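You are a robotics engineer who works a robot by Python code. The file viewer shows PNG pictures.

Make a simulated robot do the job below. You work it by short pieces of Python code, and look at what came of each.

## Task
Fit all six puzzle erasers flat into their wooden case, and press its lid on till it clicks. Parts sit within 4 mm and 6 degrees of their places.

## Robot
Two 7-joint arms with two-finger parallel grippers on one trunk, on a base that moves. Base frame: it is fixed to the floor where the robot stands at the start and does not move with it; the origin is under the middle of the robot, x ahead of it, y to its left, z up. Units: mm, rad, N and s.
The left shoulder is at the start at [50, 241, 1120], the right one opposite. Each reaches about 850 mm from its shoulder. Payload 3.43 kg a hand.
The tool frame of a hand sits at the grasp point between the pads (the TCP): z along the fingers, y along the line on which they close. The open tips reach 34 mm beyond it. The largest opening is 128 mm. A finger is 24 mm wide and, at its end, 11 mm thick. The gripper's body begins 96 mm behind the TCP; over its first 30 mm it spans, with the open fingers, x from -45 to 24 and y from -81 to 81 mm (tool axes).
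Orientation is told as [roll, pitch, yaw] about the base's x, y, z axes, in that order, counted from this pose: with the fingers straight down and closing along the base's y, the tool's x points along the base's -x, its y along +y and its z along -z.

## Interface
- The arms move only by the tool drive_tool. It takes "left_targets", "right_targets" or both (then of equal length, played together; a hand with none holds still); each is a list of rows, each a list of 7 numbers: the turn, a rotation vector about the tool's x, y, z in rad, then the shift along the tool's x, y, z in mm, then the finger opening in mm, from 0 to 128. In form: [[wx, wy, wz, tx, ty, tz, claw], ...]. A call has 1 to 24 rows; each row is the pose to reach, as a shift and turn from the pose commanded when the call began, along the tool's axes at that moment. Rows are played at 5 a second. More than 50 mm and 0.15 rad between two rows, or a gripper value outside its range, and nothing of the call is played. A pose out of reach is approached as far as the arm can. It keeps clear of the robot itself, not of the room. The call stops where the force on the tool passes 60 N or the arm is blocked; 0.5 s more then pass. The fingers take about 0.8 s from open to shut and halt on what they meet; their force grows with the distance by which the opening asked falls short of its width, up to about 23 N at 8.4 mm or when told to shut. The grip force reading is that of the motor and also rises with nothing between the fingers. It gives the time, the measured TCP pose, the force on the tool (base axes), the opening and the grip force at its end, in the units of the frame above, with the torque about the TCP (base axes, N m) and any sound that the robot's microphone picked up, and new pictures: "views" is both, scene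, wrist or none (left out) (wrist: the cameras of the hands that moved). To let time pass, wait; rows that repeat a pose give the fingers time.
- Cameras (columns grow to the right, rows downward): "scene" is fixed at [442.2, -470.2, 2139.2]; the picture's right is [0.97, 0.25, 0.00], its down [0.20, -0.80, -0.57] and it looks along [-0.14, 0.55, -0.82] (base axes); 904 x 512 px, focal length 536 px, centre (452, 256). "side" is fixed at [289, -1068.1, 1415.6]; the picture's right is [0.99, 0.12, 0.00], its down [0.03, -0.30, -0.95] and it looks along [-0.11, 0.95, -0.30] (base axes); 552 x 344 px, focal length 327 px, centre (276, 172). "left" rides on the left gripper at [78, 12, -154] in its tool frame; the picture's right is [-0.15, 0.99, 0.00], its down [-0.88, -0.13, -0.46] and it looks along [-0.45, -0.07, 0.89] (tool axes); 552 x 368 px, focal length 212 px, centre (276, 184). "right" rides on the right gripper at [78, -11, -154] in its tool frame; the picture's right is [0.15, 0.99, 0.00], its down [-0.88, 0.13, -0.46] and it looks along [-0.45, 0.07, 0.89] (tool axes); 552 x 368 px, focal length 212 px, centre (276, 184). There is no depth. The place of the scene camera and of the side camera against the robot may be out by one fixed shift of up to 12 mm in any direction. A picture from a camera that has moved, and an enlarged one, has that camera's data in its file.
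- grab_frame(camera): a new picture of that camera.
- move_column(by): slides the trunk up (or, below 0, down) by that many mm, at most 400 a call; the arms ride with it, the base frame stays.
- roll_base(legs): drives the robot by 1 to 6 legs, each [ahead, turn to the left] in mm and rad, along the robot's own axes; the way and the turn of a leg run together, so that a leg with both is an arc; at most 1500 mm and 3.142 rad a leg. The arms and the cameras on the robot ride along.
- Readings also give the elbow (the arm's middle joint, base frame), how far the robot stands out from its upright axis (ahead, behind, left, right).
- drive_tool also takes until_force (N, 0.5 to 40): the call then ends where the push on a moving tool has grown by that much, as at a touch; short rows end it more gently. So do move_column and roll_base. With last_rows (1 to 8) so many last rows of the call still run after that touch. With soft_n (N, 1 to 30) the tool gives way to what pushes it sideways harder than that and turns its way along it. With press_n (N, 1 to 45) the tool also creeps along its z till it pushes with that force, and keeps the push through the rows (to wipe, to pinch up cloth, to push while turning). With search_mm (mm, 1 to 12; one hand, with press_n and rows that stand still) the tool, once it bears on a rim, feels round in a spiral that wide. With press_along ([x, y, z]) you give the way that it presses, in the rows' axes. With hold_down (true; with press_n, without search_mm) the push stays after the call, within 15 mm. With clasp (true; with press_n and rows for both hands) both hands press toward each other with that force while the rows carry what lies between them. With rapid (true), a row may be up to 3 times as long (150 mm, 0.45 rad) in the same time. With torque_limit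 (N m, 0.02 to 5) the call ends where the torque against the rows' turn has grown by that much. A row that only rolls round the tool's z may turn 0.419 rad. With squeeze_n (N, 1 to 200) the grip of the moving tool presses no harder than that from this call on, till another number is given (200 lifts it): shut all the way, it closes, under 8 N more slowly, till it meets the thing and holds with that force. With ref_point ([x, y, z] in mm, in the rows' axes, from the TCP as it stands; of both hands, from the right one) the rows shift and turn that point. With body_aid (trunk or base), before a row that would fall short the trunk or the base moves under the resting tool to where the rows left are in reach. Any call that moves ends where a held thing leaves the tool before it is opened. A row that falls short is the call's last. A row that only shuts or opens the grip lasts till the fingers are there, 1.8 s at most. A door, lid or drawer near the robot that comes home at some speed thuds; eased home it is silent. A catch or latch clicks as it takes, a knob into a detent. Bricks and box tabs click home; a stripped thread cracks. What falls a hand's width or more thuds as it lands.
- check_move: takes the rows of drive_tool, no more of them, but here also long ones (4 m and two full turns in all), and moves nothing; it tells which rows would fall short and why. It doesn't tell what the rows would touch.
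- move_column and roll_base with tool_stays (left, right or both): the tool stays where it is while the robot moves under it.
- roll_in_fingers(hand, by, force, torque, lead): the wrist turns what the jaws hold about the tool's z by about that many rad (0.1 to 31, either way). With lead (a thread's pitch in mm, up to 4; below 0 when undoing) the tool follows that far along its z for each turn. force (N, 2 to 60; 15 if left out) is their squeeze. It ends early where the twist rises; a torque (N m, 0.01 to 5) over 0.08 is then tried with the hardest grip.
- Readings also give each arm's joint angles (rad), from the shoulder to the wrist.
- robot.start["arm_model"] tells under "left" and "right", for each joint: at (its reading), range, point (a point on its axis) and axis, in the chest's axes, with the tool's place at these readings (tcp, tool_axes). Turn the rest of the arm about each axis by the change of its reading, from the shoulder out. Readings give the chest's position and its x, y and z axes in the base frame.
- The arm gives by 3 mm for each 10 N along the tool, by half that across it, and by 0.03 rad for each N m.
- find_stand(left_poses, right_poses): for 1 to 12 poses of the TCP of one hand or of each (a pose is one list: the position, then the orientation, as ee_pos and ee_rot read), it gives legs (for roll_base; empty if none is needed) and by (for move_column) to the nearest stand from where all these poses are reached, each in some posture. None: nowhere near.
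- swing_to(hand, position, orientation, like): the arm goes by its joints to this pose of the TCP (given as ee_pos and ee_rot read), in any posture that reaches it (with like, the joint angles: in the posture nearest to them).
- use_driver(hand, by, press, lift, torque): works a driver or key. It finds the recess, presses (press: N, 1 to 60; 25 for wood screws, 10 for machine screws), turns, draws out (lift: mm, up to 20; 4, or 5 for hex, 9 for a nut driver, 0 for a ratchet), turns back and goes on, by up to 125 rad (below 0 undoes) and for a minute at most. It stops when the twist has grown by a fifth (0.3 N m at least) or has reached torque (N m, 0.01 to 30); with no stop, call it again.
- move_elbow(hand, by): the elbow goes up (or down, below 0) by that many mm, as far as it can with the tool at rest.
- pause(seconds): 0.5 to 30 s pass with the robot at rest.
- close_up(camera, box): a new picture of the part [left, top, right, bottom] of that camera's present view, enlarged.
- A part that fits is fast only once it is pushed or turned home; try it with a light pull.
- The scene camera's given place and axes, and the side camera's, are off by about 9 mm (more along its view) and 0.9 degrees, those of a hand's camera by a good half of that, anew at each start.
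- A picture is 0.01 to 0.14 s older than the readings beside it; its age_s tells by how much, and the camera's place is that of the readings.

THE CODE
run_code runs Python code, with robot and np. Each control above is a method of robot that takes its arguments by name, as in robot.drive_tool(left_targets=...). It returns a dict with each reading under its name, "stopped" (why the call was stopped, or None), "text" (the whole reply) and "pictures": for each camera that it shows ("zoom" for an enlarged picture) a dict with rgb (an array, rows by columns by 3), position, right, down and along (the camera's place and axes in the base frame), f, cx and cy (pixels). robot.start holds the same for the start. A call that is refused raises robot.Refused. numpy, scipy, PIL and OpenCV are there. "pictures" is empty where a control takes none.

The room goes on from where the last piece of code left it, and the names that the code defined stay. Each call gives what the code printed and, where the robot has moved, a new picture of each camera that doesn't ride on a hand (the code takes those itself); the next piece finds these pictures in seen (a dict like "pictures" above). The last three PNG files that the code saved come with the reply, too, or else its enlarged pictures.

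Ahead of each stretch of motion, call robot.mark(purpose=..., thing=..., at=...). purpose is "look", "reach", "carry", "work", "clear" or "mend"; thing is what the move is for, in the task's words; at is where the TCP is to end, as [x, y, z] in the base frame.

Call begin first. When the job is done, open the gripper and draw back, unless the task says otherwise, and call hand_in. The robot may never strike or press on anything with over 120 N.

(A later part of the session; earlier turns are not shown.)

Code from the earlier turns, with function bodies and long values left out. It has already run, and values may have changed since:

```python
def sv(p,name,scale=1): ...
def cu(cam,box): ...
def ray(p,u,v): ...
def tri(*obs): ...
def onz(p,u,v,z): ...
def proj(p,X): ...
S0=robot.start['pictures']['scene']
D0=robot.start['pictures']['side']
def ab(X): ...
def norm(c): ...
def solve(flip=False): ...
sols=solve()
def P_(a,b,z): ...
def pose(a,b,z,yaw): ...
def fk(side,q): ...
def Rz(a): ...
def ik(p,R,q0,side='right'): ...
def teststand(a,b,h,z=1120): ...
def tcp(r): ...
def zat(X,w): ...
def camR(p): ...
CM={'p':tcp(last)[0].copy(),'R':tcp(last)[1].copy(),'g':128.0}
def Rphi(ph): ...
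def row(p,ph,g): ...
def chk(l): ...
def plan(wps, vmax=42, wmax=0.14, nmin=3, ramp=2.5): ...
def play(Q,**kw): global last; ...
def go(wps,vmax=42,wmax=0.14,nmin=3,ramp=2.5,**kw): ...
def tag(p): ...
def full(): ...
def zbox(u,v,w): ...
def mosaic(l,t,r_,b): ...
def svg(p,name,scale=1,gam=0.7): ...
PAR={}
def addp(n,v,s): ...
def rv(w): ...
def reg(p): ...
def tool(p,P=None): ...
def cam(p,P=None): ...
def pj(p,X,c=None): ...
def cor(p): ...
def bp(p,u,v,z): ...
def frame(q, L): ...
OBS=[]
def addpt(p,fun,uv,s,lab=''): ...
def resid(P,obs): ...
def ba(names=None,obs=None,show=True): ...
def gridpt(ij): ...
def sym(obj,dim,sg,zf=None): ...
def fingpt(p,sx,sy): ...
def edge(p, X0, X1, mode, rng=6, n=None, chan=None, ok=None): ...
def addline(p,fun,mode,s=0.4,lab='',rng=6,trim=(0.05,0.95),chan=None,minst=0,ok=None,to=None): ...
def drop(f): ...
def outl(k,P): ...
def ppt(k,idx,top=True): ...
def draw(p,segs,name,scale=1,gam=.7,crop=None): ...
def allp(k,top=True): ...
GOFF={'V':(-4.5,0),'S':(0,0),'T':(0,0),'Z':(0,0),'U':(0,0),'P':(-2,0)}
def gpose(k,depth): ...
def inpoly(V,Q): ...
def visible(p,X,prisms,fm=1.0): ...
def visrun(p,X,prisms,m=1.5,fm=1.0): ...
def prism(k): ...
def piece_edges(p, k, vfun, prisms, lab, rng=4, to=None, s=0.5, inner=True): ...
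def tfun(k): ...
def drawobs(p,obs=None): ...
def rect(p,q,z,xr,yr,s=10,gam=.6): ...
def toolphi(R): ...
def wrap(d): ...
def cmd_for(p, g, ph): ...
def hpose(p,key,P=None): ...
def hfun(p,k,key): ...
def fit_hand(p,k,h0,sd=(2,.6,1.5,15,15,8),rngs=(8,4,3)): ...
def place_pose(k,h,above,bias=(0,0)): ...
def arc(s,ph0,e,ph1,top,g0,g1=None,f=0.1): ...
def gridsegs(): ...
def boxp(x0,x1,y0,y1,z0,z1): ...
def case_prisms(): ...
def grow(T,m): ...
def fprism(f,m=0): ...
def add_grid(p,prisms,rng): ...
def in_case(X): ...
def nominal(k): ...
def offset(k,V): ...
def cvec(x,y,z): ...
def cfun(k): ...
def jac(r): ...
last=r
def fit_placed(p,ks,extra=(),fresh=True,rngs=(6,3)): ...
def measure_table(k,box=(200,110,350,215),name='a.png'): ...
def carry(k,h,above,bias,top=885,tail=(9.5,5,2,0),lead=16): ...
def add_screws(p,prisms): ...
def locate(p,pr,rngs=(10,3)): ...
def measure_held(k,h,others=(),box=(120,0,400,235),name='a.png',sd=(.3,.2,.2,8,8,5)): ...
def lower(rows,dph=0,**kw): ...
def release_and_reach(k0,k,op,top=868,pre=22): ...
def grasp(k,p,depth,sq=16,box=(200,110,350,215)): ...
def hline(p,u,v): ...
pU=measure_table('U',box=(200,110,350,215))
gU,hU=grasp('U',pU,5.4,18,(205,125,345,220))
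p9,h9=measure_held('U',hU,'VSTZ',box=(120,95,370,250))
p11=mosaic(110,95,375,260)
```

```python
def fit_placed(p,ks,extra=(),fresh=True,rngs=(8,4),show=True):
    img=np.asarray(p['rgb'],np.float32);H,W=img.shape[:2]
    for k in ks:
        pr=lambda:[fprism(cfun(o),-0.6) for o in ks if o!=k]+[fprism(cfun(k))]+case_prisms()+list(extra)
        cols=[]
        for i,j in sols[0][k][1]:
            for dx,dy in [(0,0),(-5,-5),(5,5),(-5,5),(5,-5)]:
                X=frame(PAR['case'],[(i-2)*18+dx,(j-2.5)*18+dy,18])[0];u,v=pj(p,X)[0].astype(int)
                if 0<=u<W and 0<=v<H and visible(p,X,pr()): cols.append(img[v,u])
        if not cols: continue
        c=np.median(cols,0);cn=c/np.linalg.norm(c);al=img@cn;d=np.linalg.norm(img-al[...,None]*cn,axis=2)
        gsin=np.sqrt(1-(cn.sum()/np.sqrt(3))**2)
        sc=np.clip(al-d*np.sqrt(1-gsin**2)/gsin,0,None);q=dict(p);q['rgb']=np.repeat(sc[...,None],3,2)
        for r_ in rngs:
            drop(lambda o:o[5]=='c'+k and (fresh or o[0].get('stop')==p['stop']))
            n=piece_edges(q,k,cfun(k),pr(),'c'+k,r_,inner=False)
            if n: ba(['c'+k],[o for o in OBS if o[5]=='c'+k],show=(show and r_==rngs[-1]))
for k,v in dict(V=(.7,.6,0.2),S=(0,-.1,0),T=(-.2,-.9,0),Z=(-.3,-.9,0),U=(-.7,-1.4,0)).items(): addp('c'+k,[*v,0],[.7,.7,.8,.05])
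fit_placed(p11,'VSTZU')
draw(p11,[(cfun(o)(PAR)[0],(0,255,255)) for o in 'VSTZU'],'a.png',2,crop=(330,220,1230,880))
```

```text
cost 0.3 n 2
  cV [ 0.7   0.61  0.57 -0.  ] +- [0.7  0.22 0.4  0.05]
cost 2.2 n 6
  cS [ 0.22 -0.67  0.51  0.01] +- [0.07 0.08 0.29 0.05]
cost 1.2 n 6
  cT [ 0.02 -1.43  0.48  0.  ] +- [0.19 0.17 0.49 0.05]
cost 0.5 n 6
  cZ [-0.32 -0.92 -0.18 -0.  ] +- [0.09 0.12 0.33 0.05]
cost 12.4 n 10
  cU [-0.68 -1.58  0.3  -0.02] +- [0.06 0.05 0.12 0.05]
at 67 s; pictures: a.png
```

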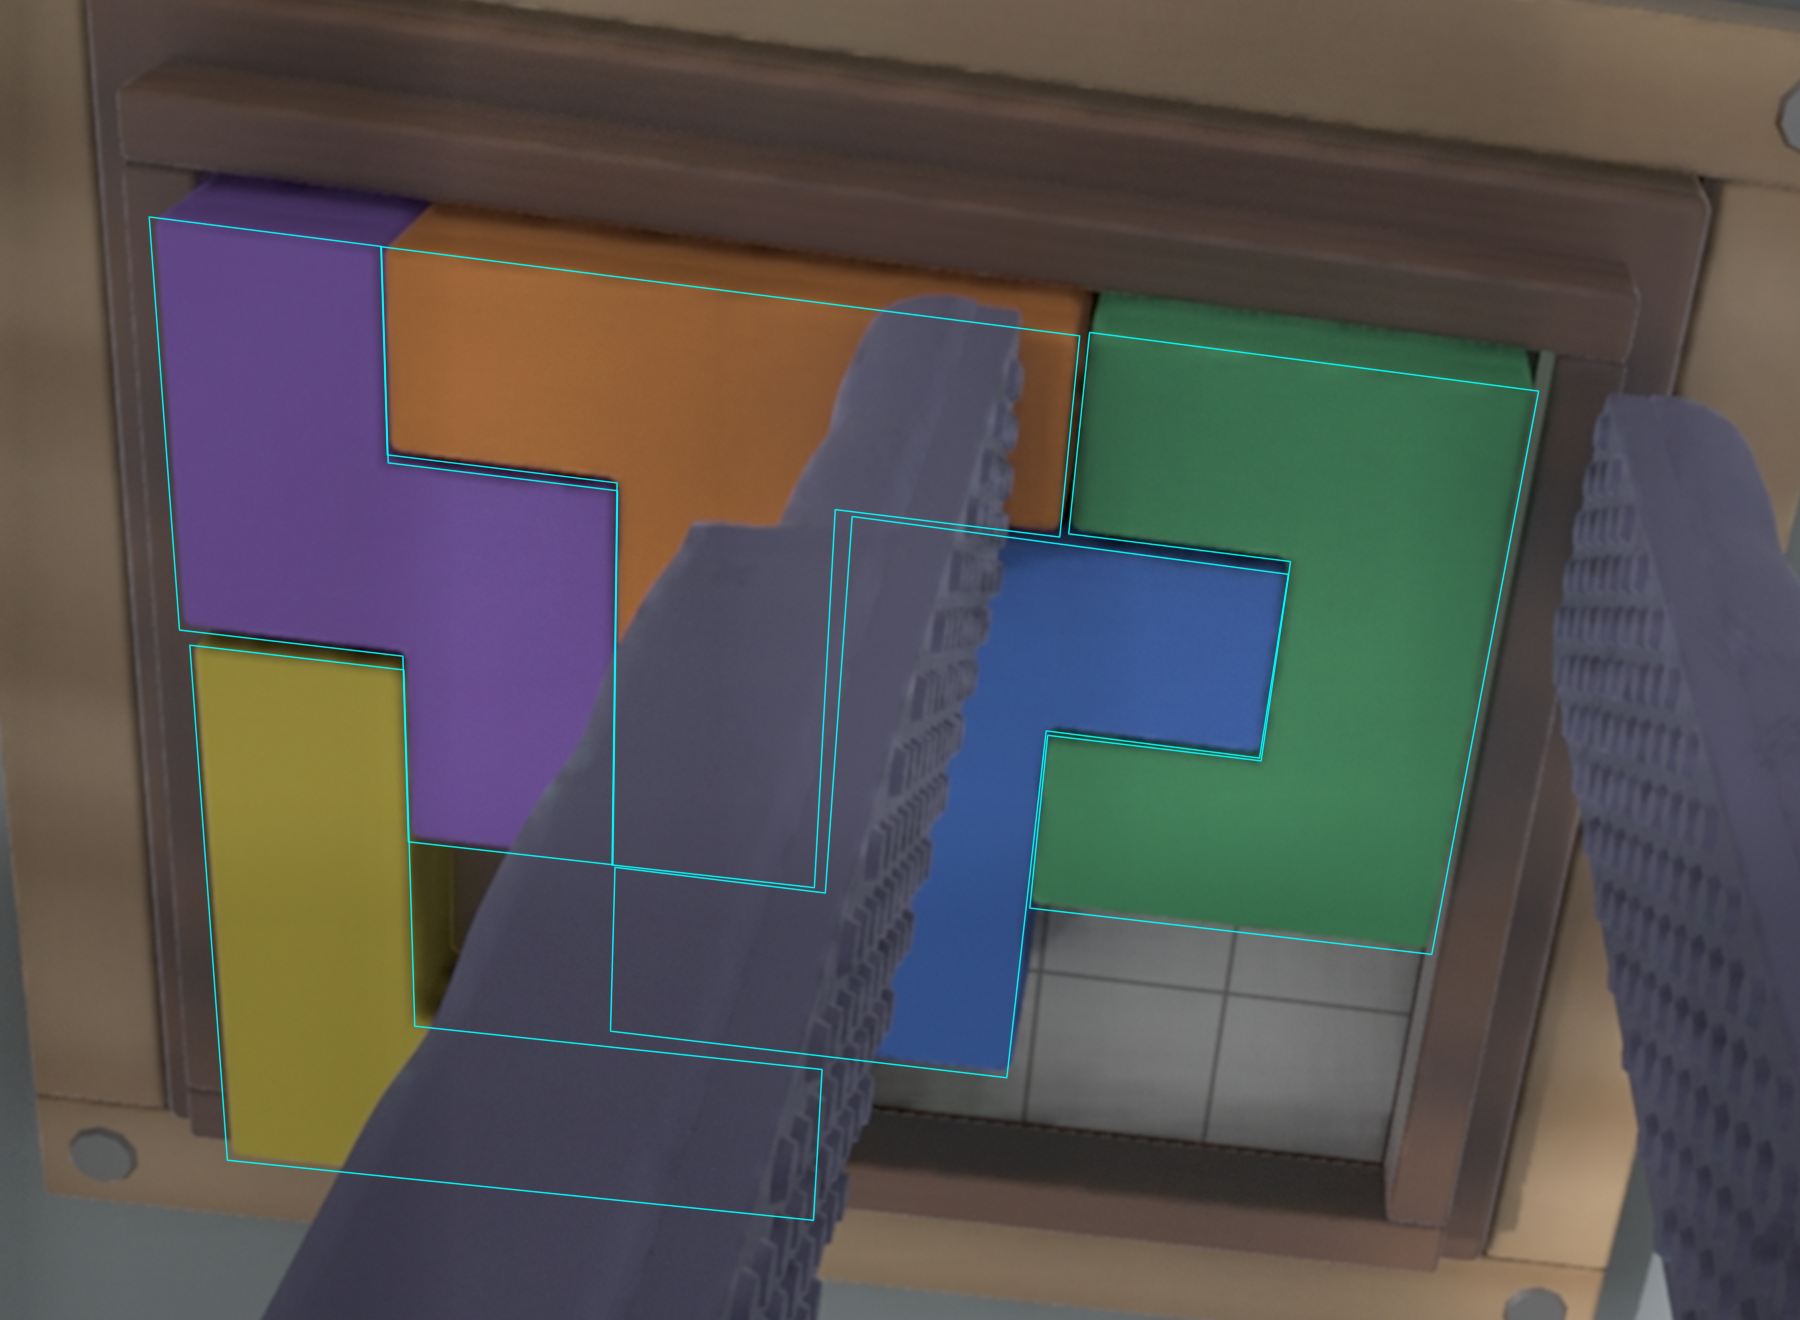

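```python
print('sign',ab(tri((cor(S0),824,355),(cor(D0),527,175))[0]))
GOFF['P']=(-3.0,0)
g,ph=gpose('P',5);s=CM['p'].copy();ph0=CM['phi']
Q=plan([(s+[0,0,10],ph0,44)]+arc(s+[0,0,10],ph0,g+[0,0,20],ph,874,44,70))
print(robot.check_move(right_targets=[row(x[:3],x[3],x[4]) for x in Q])['text'],ab(Q[0,:3]-s),ab(Q[-1,:3]))
robot.mark(purpose='reach',thing='red puzzle eraser',at=g.tolist())
play(Q)
pP=measure_table('P',box=(200,110,350,215))
zz=cu('side',[420,110,552,230]);sv(zz,'b.png',2)
```

```text
sign [1115.5  -93.6 1046.8]
every row is in reach [0. 0. 8.] [1127.6  120.7  845.9]
t 70.4 cmd [1127.6  120.7  845.9] -5.6 meas [1125.7  121.3  843.9] [0.0, 0.004] -5.71 F [0.2, -0.1, -0.1] open 70.5 gf 0.1 elbow [ 934.  -71. 1206.] q [1.621, 1.848, -2.068, 1.379, -1.492, 1.129, -2.187] chest [377.2, 169.0, 1220.8] {"right joints allow a turn about the tool's z of": [5.061, -0.698]}
cost 13.9 n 56
  s31 [-0.21 -0.5   1.09 -0.03  0.19  0.04] +- [0.13 0.09 0.24 1.18 1.17 1.11]
  P [1130.62  120.38   -5.61] +- [0.03 0.04 0.09]
8 edges; tool [1125.5  120.6  845.5] -5.679523654908305
at 70 s; pictures: scene, side, a.png, b.png
```

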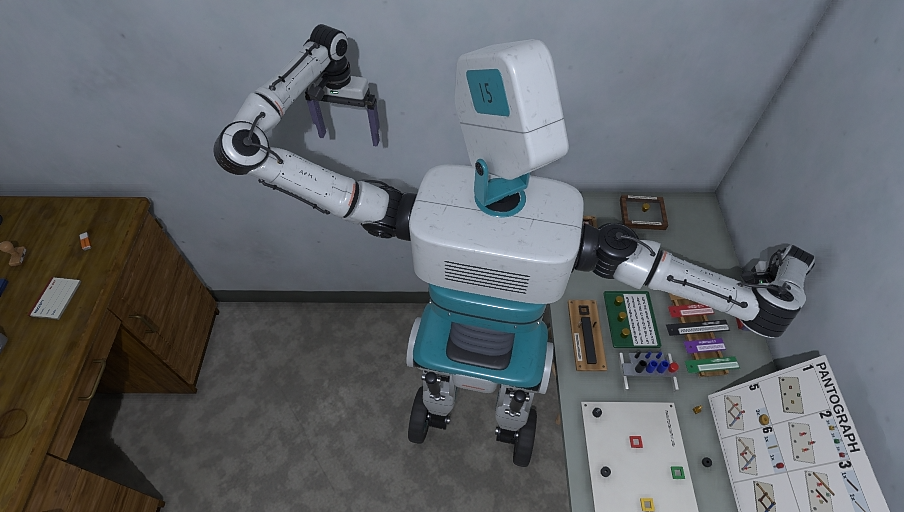

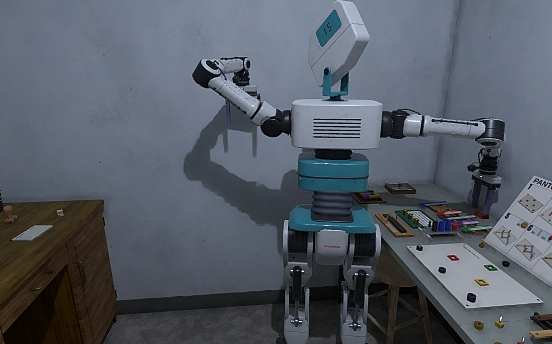

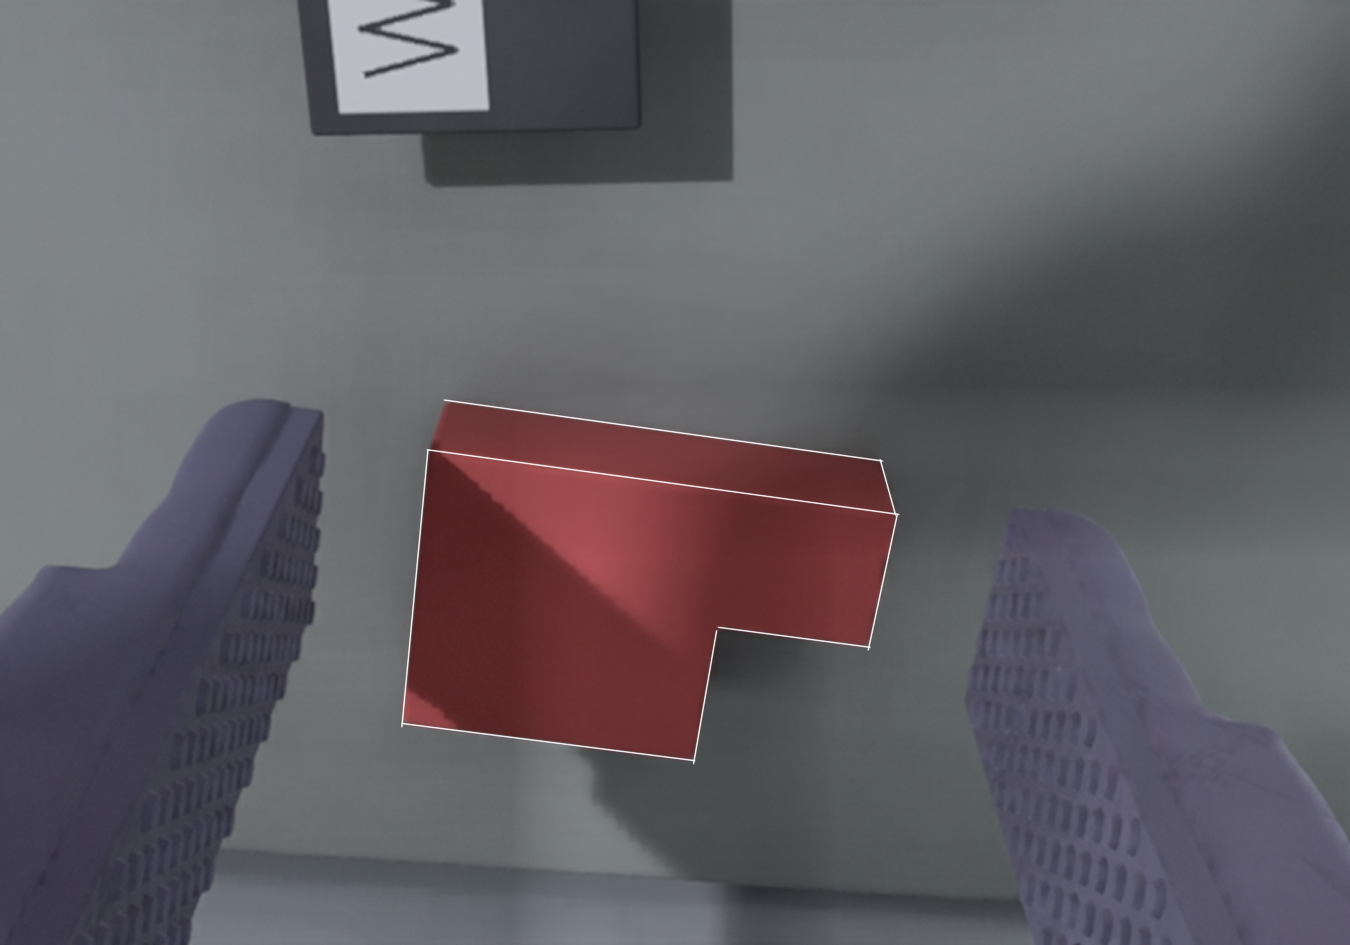

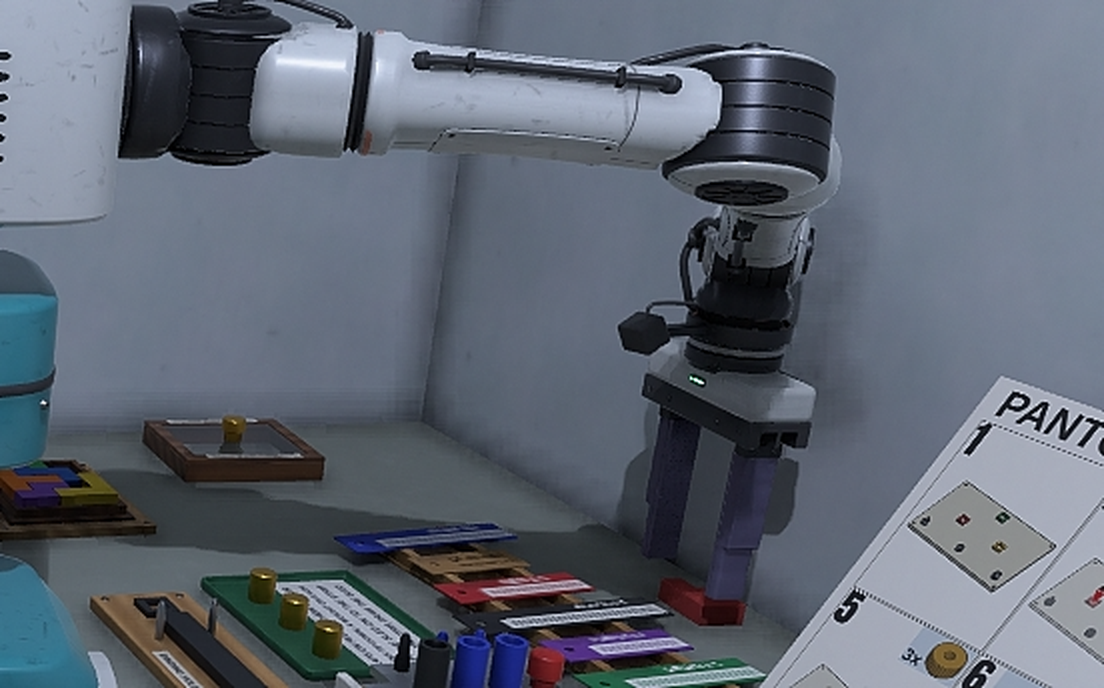

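```python
GOFF['P']=(-2.0,0)
gP,hP=grasp('P',pP,4.3,18,(205,125,345,220))
assert abs(hP[2]-4.9)<1.1 and abs(hP[0]-2)<2 and 51<last['right_opening']<54
g,ph=place_pose('P',hP,26,(2.8,2.6))
Q=plan(arc(CM['p'].copy(),CM['phi'],g,ph,884,0),wmax=0.148,ramp=2.3);print(len(Q))
t=robot.check_move(right_targets=[row(x[:3],x[3],x[4]) for x in Q[-24:]])['text'];print(t);assert 'every row' in t and len(Q)<=24
robot.mark(purpose='carry',thing='red puzzle eraser',at=place_pose('P',hP,6.5)[0].tolist())
play(Q)
p12,h12=measure_held('P',hP,'VSTZU',box=(175,85,440,250))
fit_placed(p12,'VSTZU',[fprism(hfun(p12,'P','hP'),1)])
```

```text
t 71.7 cmd [1130.1  120.6  826.7] -5.57 meas [1127.9  119.1  825.4] [-0.001, 0.002] -5.6 F [0.3, -0.6, 1.1] open 52.7 gf 12.0 elbow [ 938.  -60. 1211.] q [1.609, 1.806, -2.142, 1.333, -1.442, 1.052, -2.21] chest [377.0, 169.0, 1220.8] {"right joints allow a turn about the tool's z of": [5.236, -0.698]}
cost 3.7 n 12
  hP [ 2.7   0.04  4.91 -0.48 -2.91  1.18] +- [0.15 0.08 0.3  3.86 3.47 3.18]
24
every row is in reach
t 76.9 cmd [757.9 444.1 864.4] -181.81 meas [755.6 443.  863.8] [-0.007, 0.0] -181.55 F [0.2, 1.1, -0.6] open 52.6 gf 17.9 elbow [ 924.  216. 1205.] q [1.518, 0.887, -1.892, 1.801, -1.696, 1.222, 2.309] chest [377.2, 169.1, 1220.7] {"right joints allow a turn about the tool's z of": [0.698, -5.236]}
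cost 14.2 n 12
  hP [ 2.69  0.2   4.89  1.78 -7.17  4.25] +- [0.1  0.08 0.17 6.18 5.22 3.14]
cost 2.2 n 4
  s33 [ 0.56  0.33  0.68 -0.08 -0.21 -0.05] +- [0.29 0.3  0.21 1.18 1.19 1.14]
  w33 [-0.11 -0.03  0.04] +- [0.28 0.28 0.08]
lines,screws (0, 2) tool [756.4 443.4 864.4] -181.6 [-0.001  0.007 -1.   ] tip err [-1.5 -0.4  0. ]
top (array([1.367, 1.894]), np.float64(0.3906625990945554)) 
bottom (array([1.248, 1.994]), np.float64(0.3906625990945571), array([25.807, 25.921, 26.021, 26.14 , 26.337, 26.104]))
cost 0.6 n 4
  cV [ 0.83  0.94  0.44 -0.  ] +- [0.21 0.07 0.54 0.05]
cost 0.6 n 2
  cT [ 0.14 -0.9   0.4  -0.  ] +- [0.11 0.7  0.43 0.05]
cost 1.0 n 4
  cZ [-0.28 -0.47  0.14 -0.  ] +- [0.1  0.08 0.31 0.05]
cost 8.5 n 10
  cU [-0.56 -1.22  0.2  -0.01] +- [0.08 0.06 0.21 0.05]
at 77 s; pictures: scene, side, b.png, a.png
```

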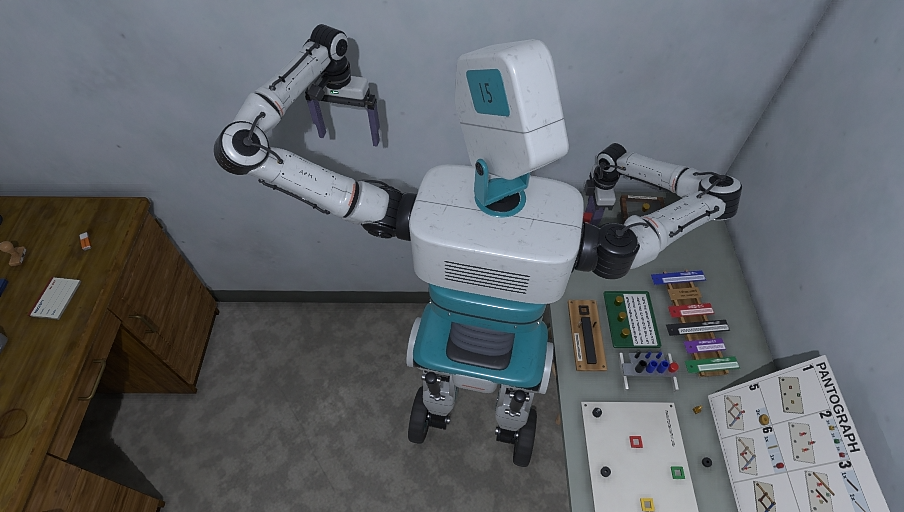

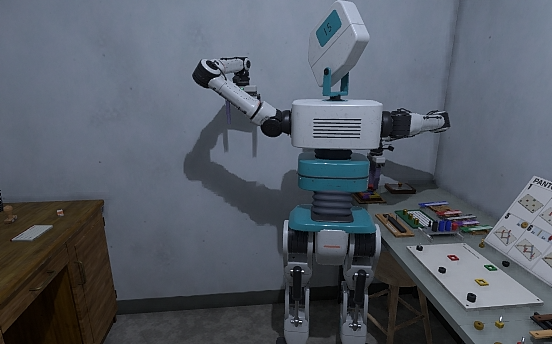

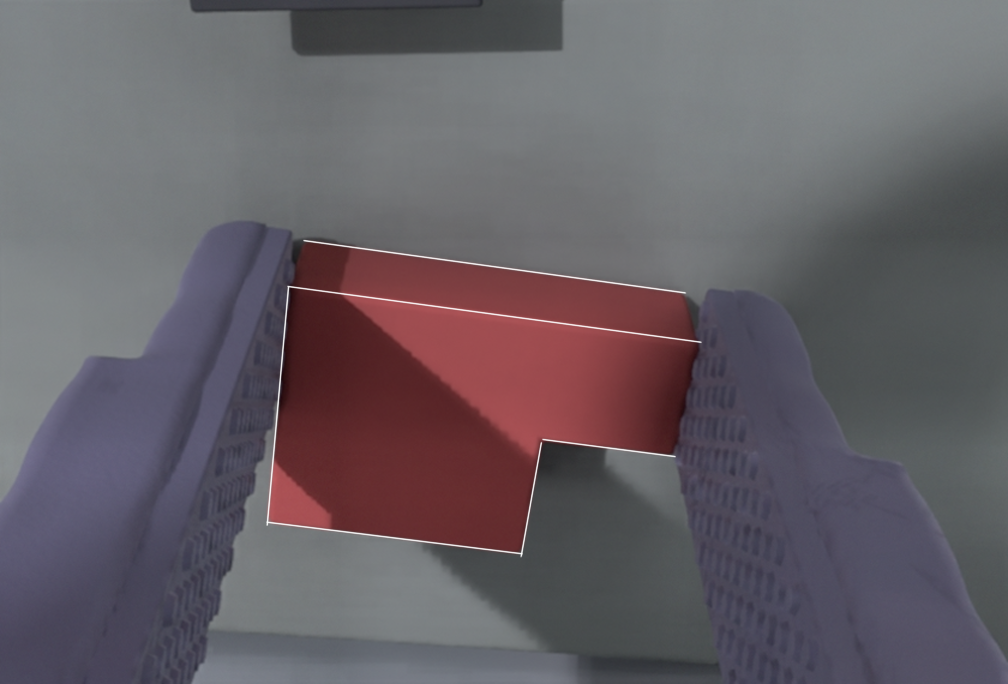

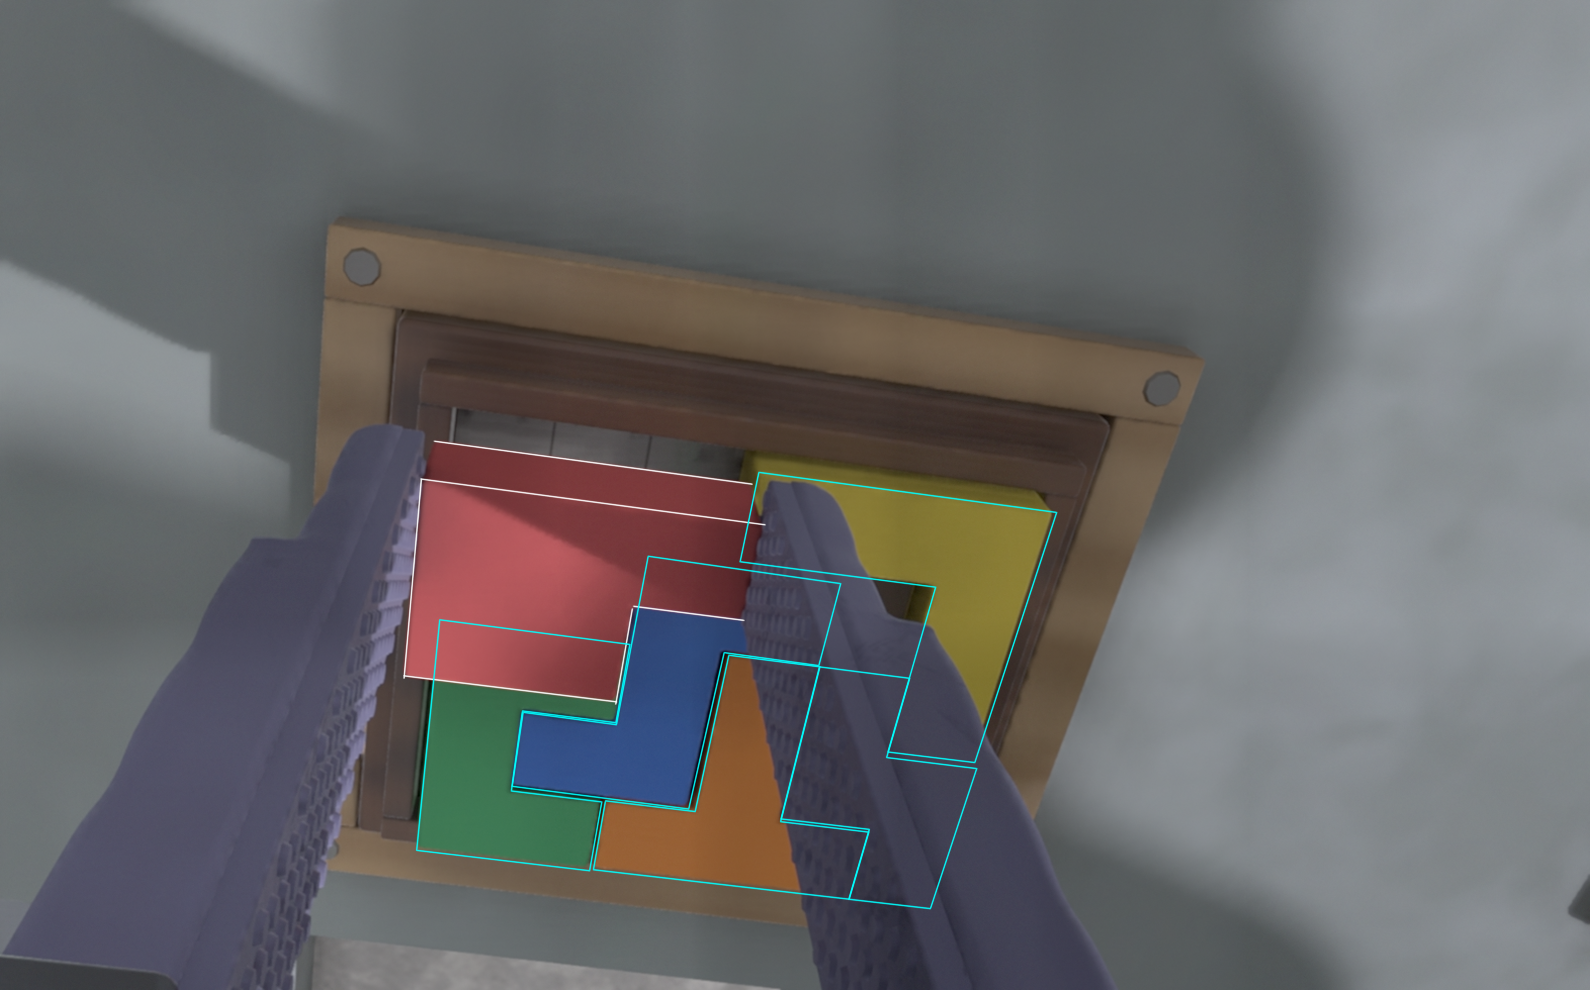

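```python
r=lower([(0,0,2),(-.1,0,5.5),(-.4,-.2,9.2),(-.8,-.8,12.2),(-1.0,-1.4,14.2),(-1.0,-1.5,15.2)],-0.35,until_force=4)
p13,h13=measure_held('P',hP,'VSTZU',box=(205,95,430,255))
fit_placed(p13,'VSTZU',[fprism(hfun(p13,'P','hP'),1)])
```

```text
t 78.3 cmd [756.9 442.6 849.2] -182.16 meas [755.6 443.  849.2] [0.004, 0.0] -181.95 F [0.2, 0.3, -0.5] open 52.6 gf 18.1 elbow [ 922.  222. 1197.] q [1.489, 0.873, -1.899, 1.78, -1.71, 1.203, 2.318] chest [377.1, 169.1, 1220.7] {"right joints allow a turn about the tool's z of": [0.698, -5.236]}
cost 17.8 n 12
  hP [ 2.67  0.22  4.96  2.06 -6.93  1.82] +- [0.1  0.08 0.17 6.18 5.2  3.14]
cost 1.0 n 4
  s34 [ 0.35  0.2   0.52 -0.06 -0.13  0.02] +- [0.29 0.29 0.19 1.18 1.19 1.14]
  w34 [-0.07 -0.02 -0.  ] +- [0.28 0.28 0.08]
lines,screws (0, 2) tool [755.8 442.2 850. ] -182.05 [-0.    -0.003 -1.   ] tip err [-1.2 -0.5  0.8]
top (array([0.691, 0.442]), np.float64(-0.1982409984395174)) 
bottom (array([0.55 , 0.352]), np.float64(-0.1982409984395158), array([11.757, 11.893, 11.802, 11.943, 11.765, 11.489]))
cost 0.5 n 4
  cV [ 0.83  0.94  0.45 -0.  ] +- [0.2  0.07 0.53 0.05]
cost 0.6 n 2
  cT [ 0.16 -0.9   0.36 -0.  ] +- [0.11 0.7  0.43 0.05]
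cost 0.8 n 4
  cZ [-0.23 -0.43  0.12 -0.  ] +- [0.1  0.08 0.29 0.05]
cost 11.2 n 12
  cU [-0.5  -1.19  0.22 -0.02] +- [0.08 0.05 0.14 0.05]
at 78 s; pictures: scene, side, a.png
```

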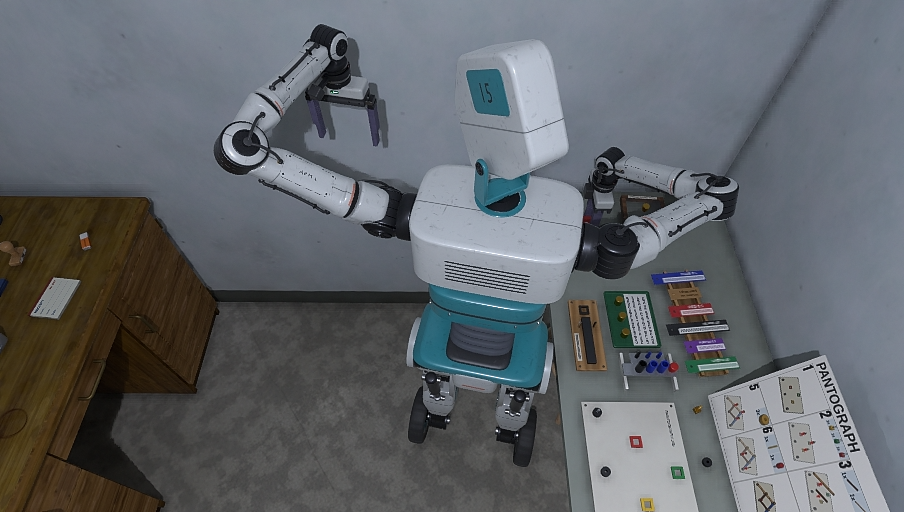

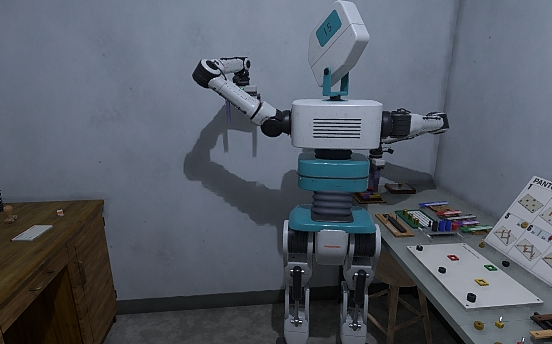

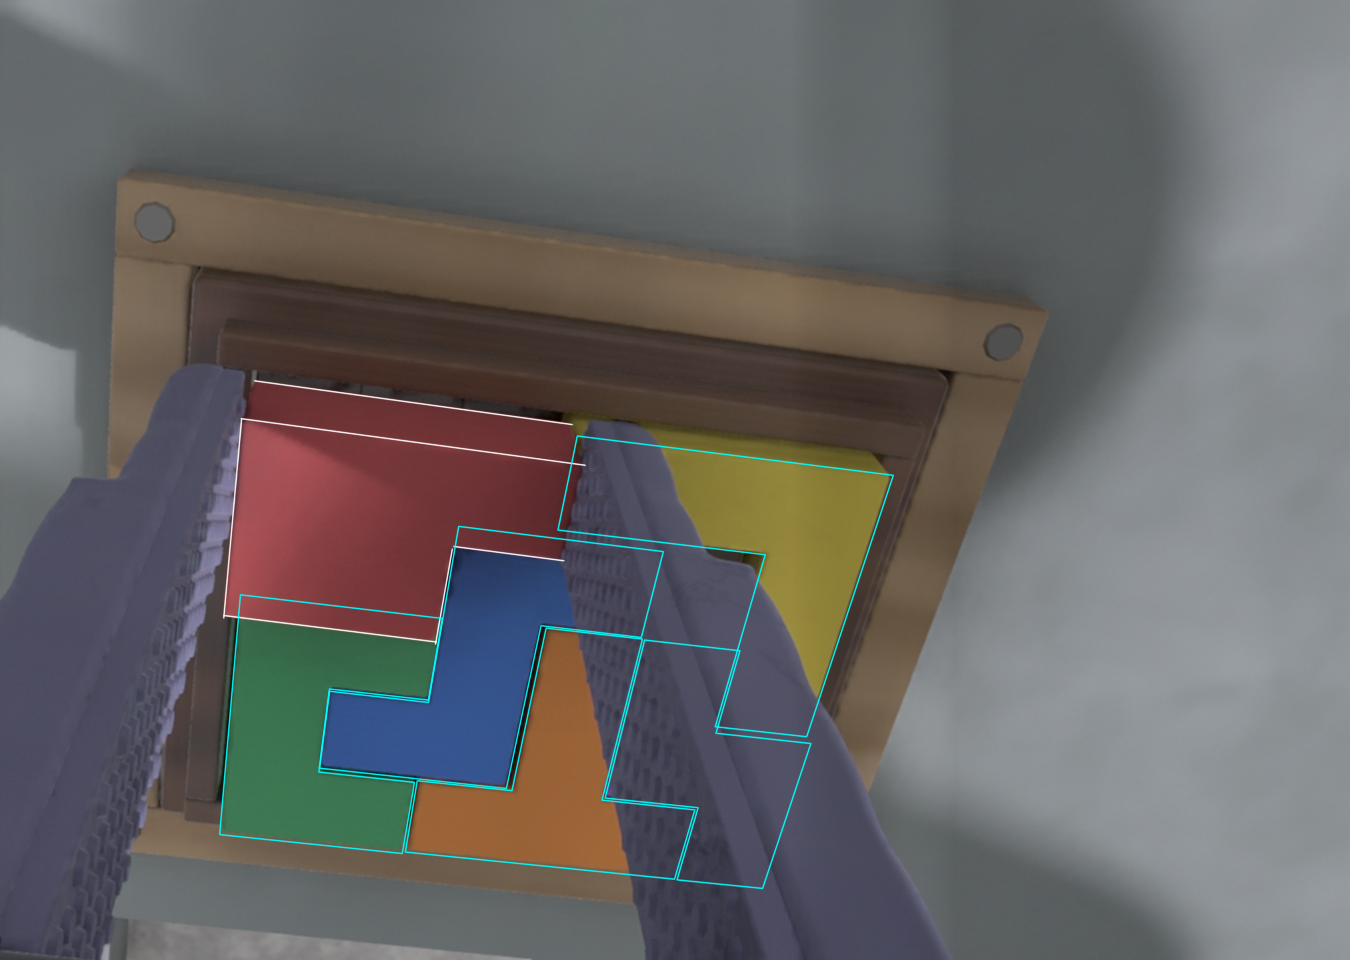

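```python
r=lower([(-.8,-.5,.7),(-.85,-.6,2.0),(-.8,-.6,3.7),(-.8,-.5,5.2)],0.05,until_force=4)
p14,h14=measure_held('P',hP,'VSTZU',box=(205,95,430,255))
```

```text
t 79.5 cmd [756.1 442.1 844. ] -182.11 meas [755.6 441.9 843.6] [0.002, 0.0] -181.95 F [-0.9, 0.2, -0.4] open 52.6 gf 17.8 elbow [ 922.  220. 1191.] q [1.477, 0.869, -1.902, 1.775, -1.719, 1.192, 2.318] chest [377.1, 169.1, 1220.6] {"right joints allow a turn about the tool's z of": [0.698, -5.236]}
cost 5.6 n 12
  hP [ 2.63  0.17  5.03  0.44 -9.93  0.02] +- [0.1  0.08 0.17 6.14 5.07 3.07]
cost 1.2 n 4
  s35 [ 0.36  0.2   0.57 -0.1  -0.14 -0.09] +- [0.29 0.29 0.18 1.19 1.19 1.14]
  w35 [-0.07 -0.02  0.05] +- [0.28 0.28 0.08]
lines,screws (0, 2) tool [755.5 441.9 844.7] -181.99 [-0.001 -0.002 -1.   ] tip err [-0.6 -0.2  0.7]
top (array([0.487, 0.259]), np.float64(-0.23784186037991525)) 
bottom (array([0.283, 0.212]), np.float64(-0.23784186037991342), array([6.403, 6.599, 6.551, 6.754, 6.659, 6.26 ]))
at 80 s; pictures: scene, side, a.png
```

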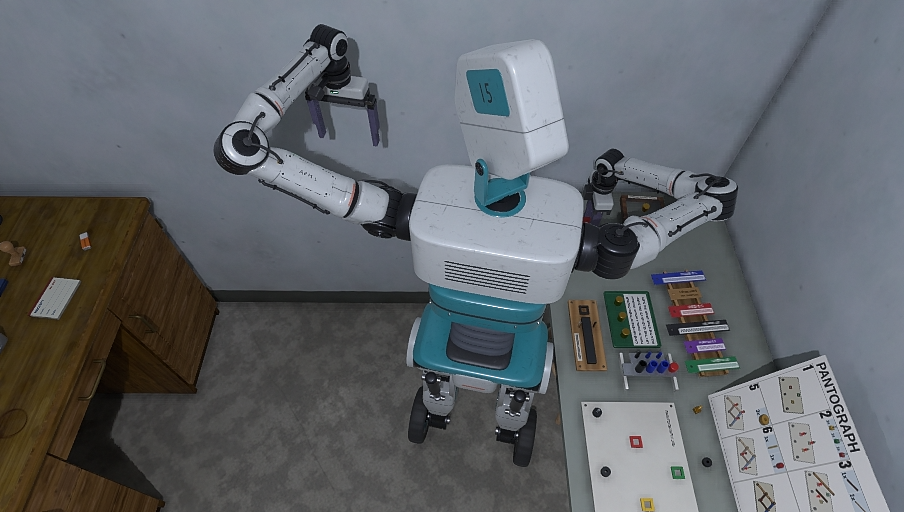

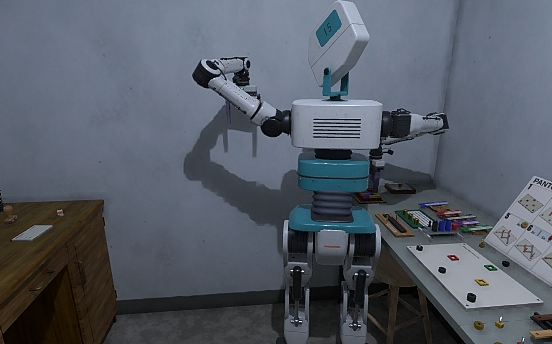

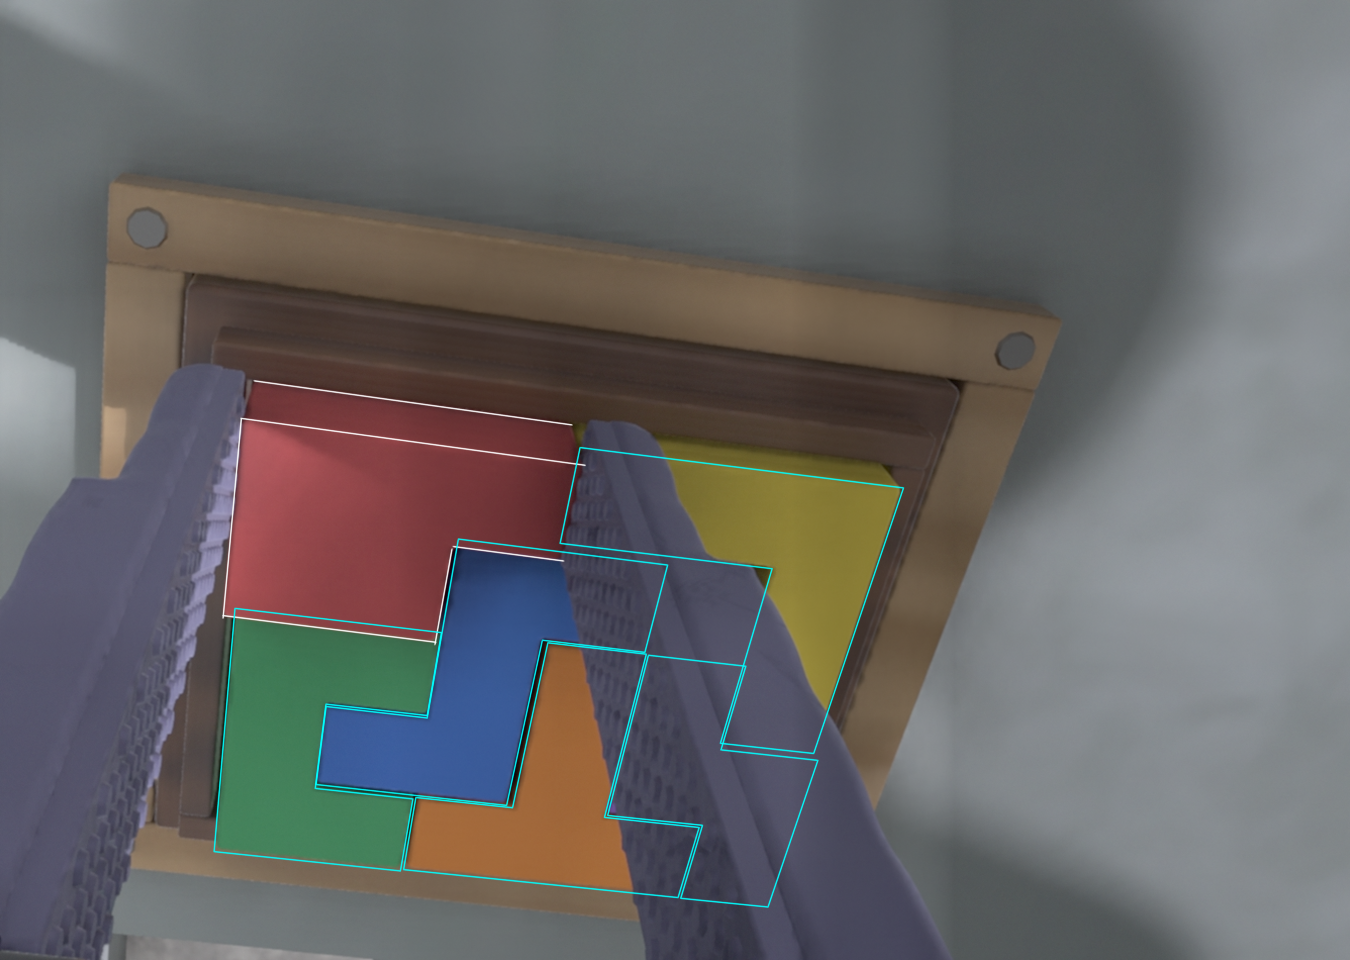

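```python
robot.mark(purpose='clear',thing='red puzzle eraser',at=CM['p'].tolist())
play(np.array([np.r_[CM['p'],CM['phi'],61]]))
p15=mosaic(205,95,430,260)
addp('cP',[.3,.2,-.2,0],[.7,.7,1,.05])
locate(p15,[fprism(cfun(o),1.0) for o in 'VSTZUP']);fit_placed(p15,'VSTZUP')
draw(p15,[(cfun(o)(PAR)[0],(0,255,255)) for o in 'VSTZUP'],'a.png');svg(p15,'b.png')
zz=cu('side',[358,182,400,208]);svg(zz,'c.png',2)
```

```text
t 80.3 cmd [756.1 442.1 844. ] -182.11 meas [755.6 441.8 843.5] [0.002, 0.0] -181.95 F [-0.2, 0.1, 0.5] open 61.6 gf 0.1 elbow [ 922.  220. 1191.] q [1.477, 0.869, -1.902, 1.775, -1.719, 1.192, 2.318] chest [377.1, 169.1, 1220.7] {'left_mean force': [0.21, -0.06, -0.26], 'right_mean force': [-0.23, -0.15, -0.31], "right joints allow a turn about the tool's z of": [0.698, -5.236]}
cost 1.1 n 4
  s36 [ 0.4   0.23  0.43 -0.08 -0.13 -0.1 ] +- [0.29 0.29 0.18 1.19 1.19 1.14]
  w36 [-0.08 -0.02  0.06] +- [0.28 0.28 0.08]
lines,screws (0, 2) tool [755.6 441.9 844.4] -181.98 [-0.001 -0.002 -1.   ] tip err [-0.5 -0.3  0.5]
cost 0.2 n 4
  cV [ 0.85  0.77  0.35 -0.  ] +- [0.25 0.07 0.62 0.05]
cost 0.9 n 4
  cT [ 0.15 -1.09  0.46 -0.  ] +- [0.1  0.07 0.35 0.05]
cost 1.1 n 6
  cZ [-0.29 -0.41  0.15 -0.  ] +- [0.06 0.07 0.2  0.05]
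cost 10.0 n 12
  cU [-0.56 -1.19  0.21 -0.02] +- [0.07 0.05 0.12 0.05]
cost 10.6 n 10
  cP [ 0.6   0.4   0.34 -0.02] +- [0.06 0.05 0.14 0.05]
at 80 s; pictures: scene, side, a.png, b.png, c.png
```

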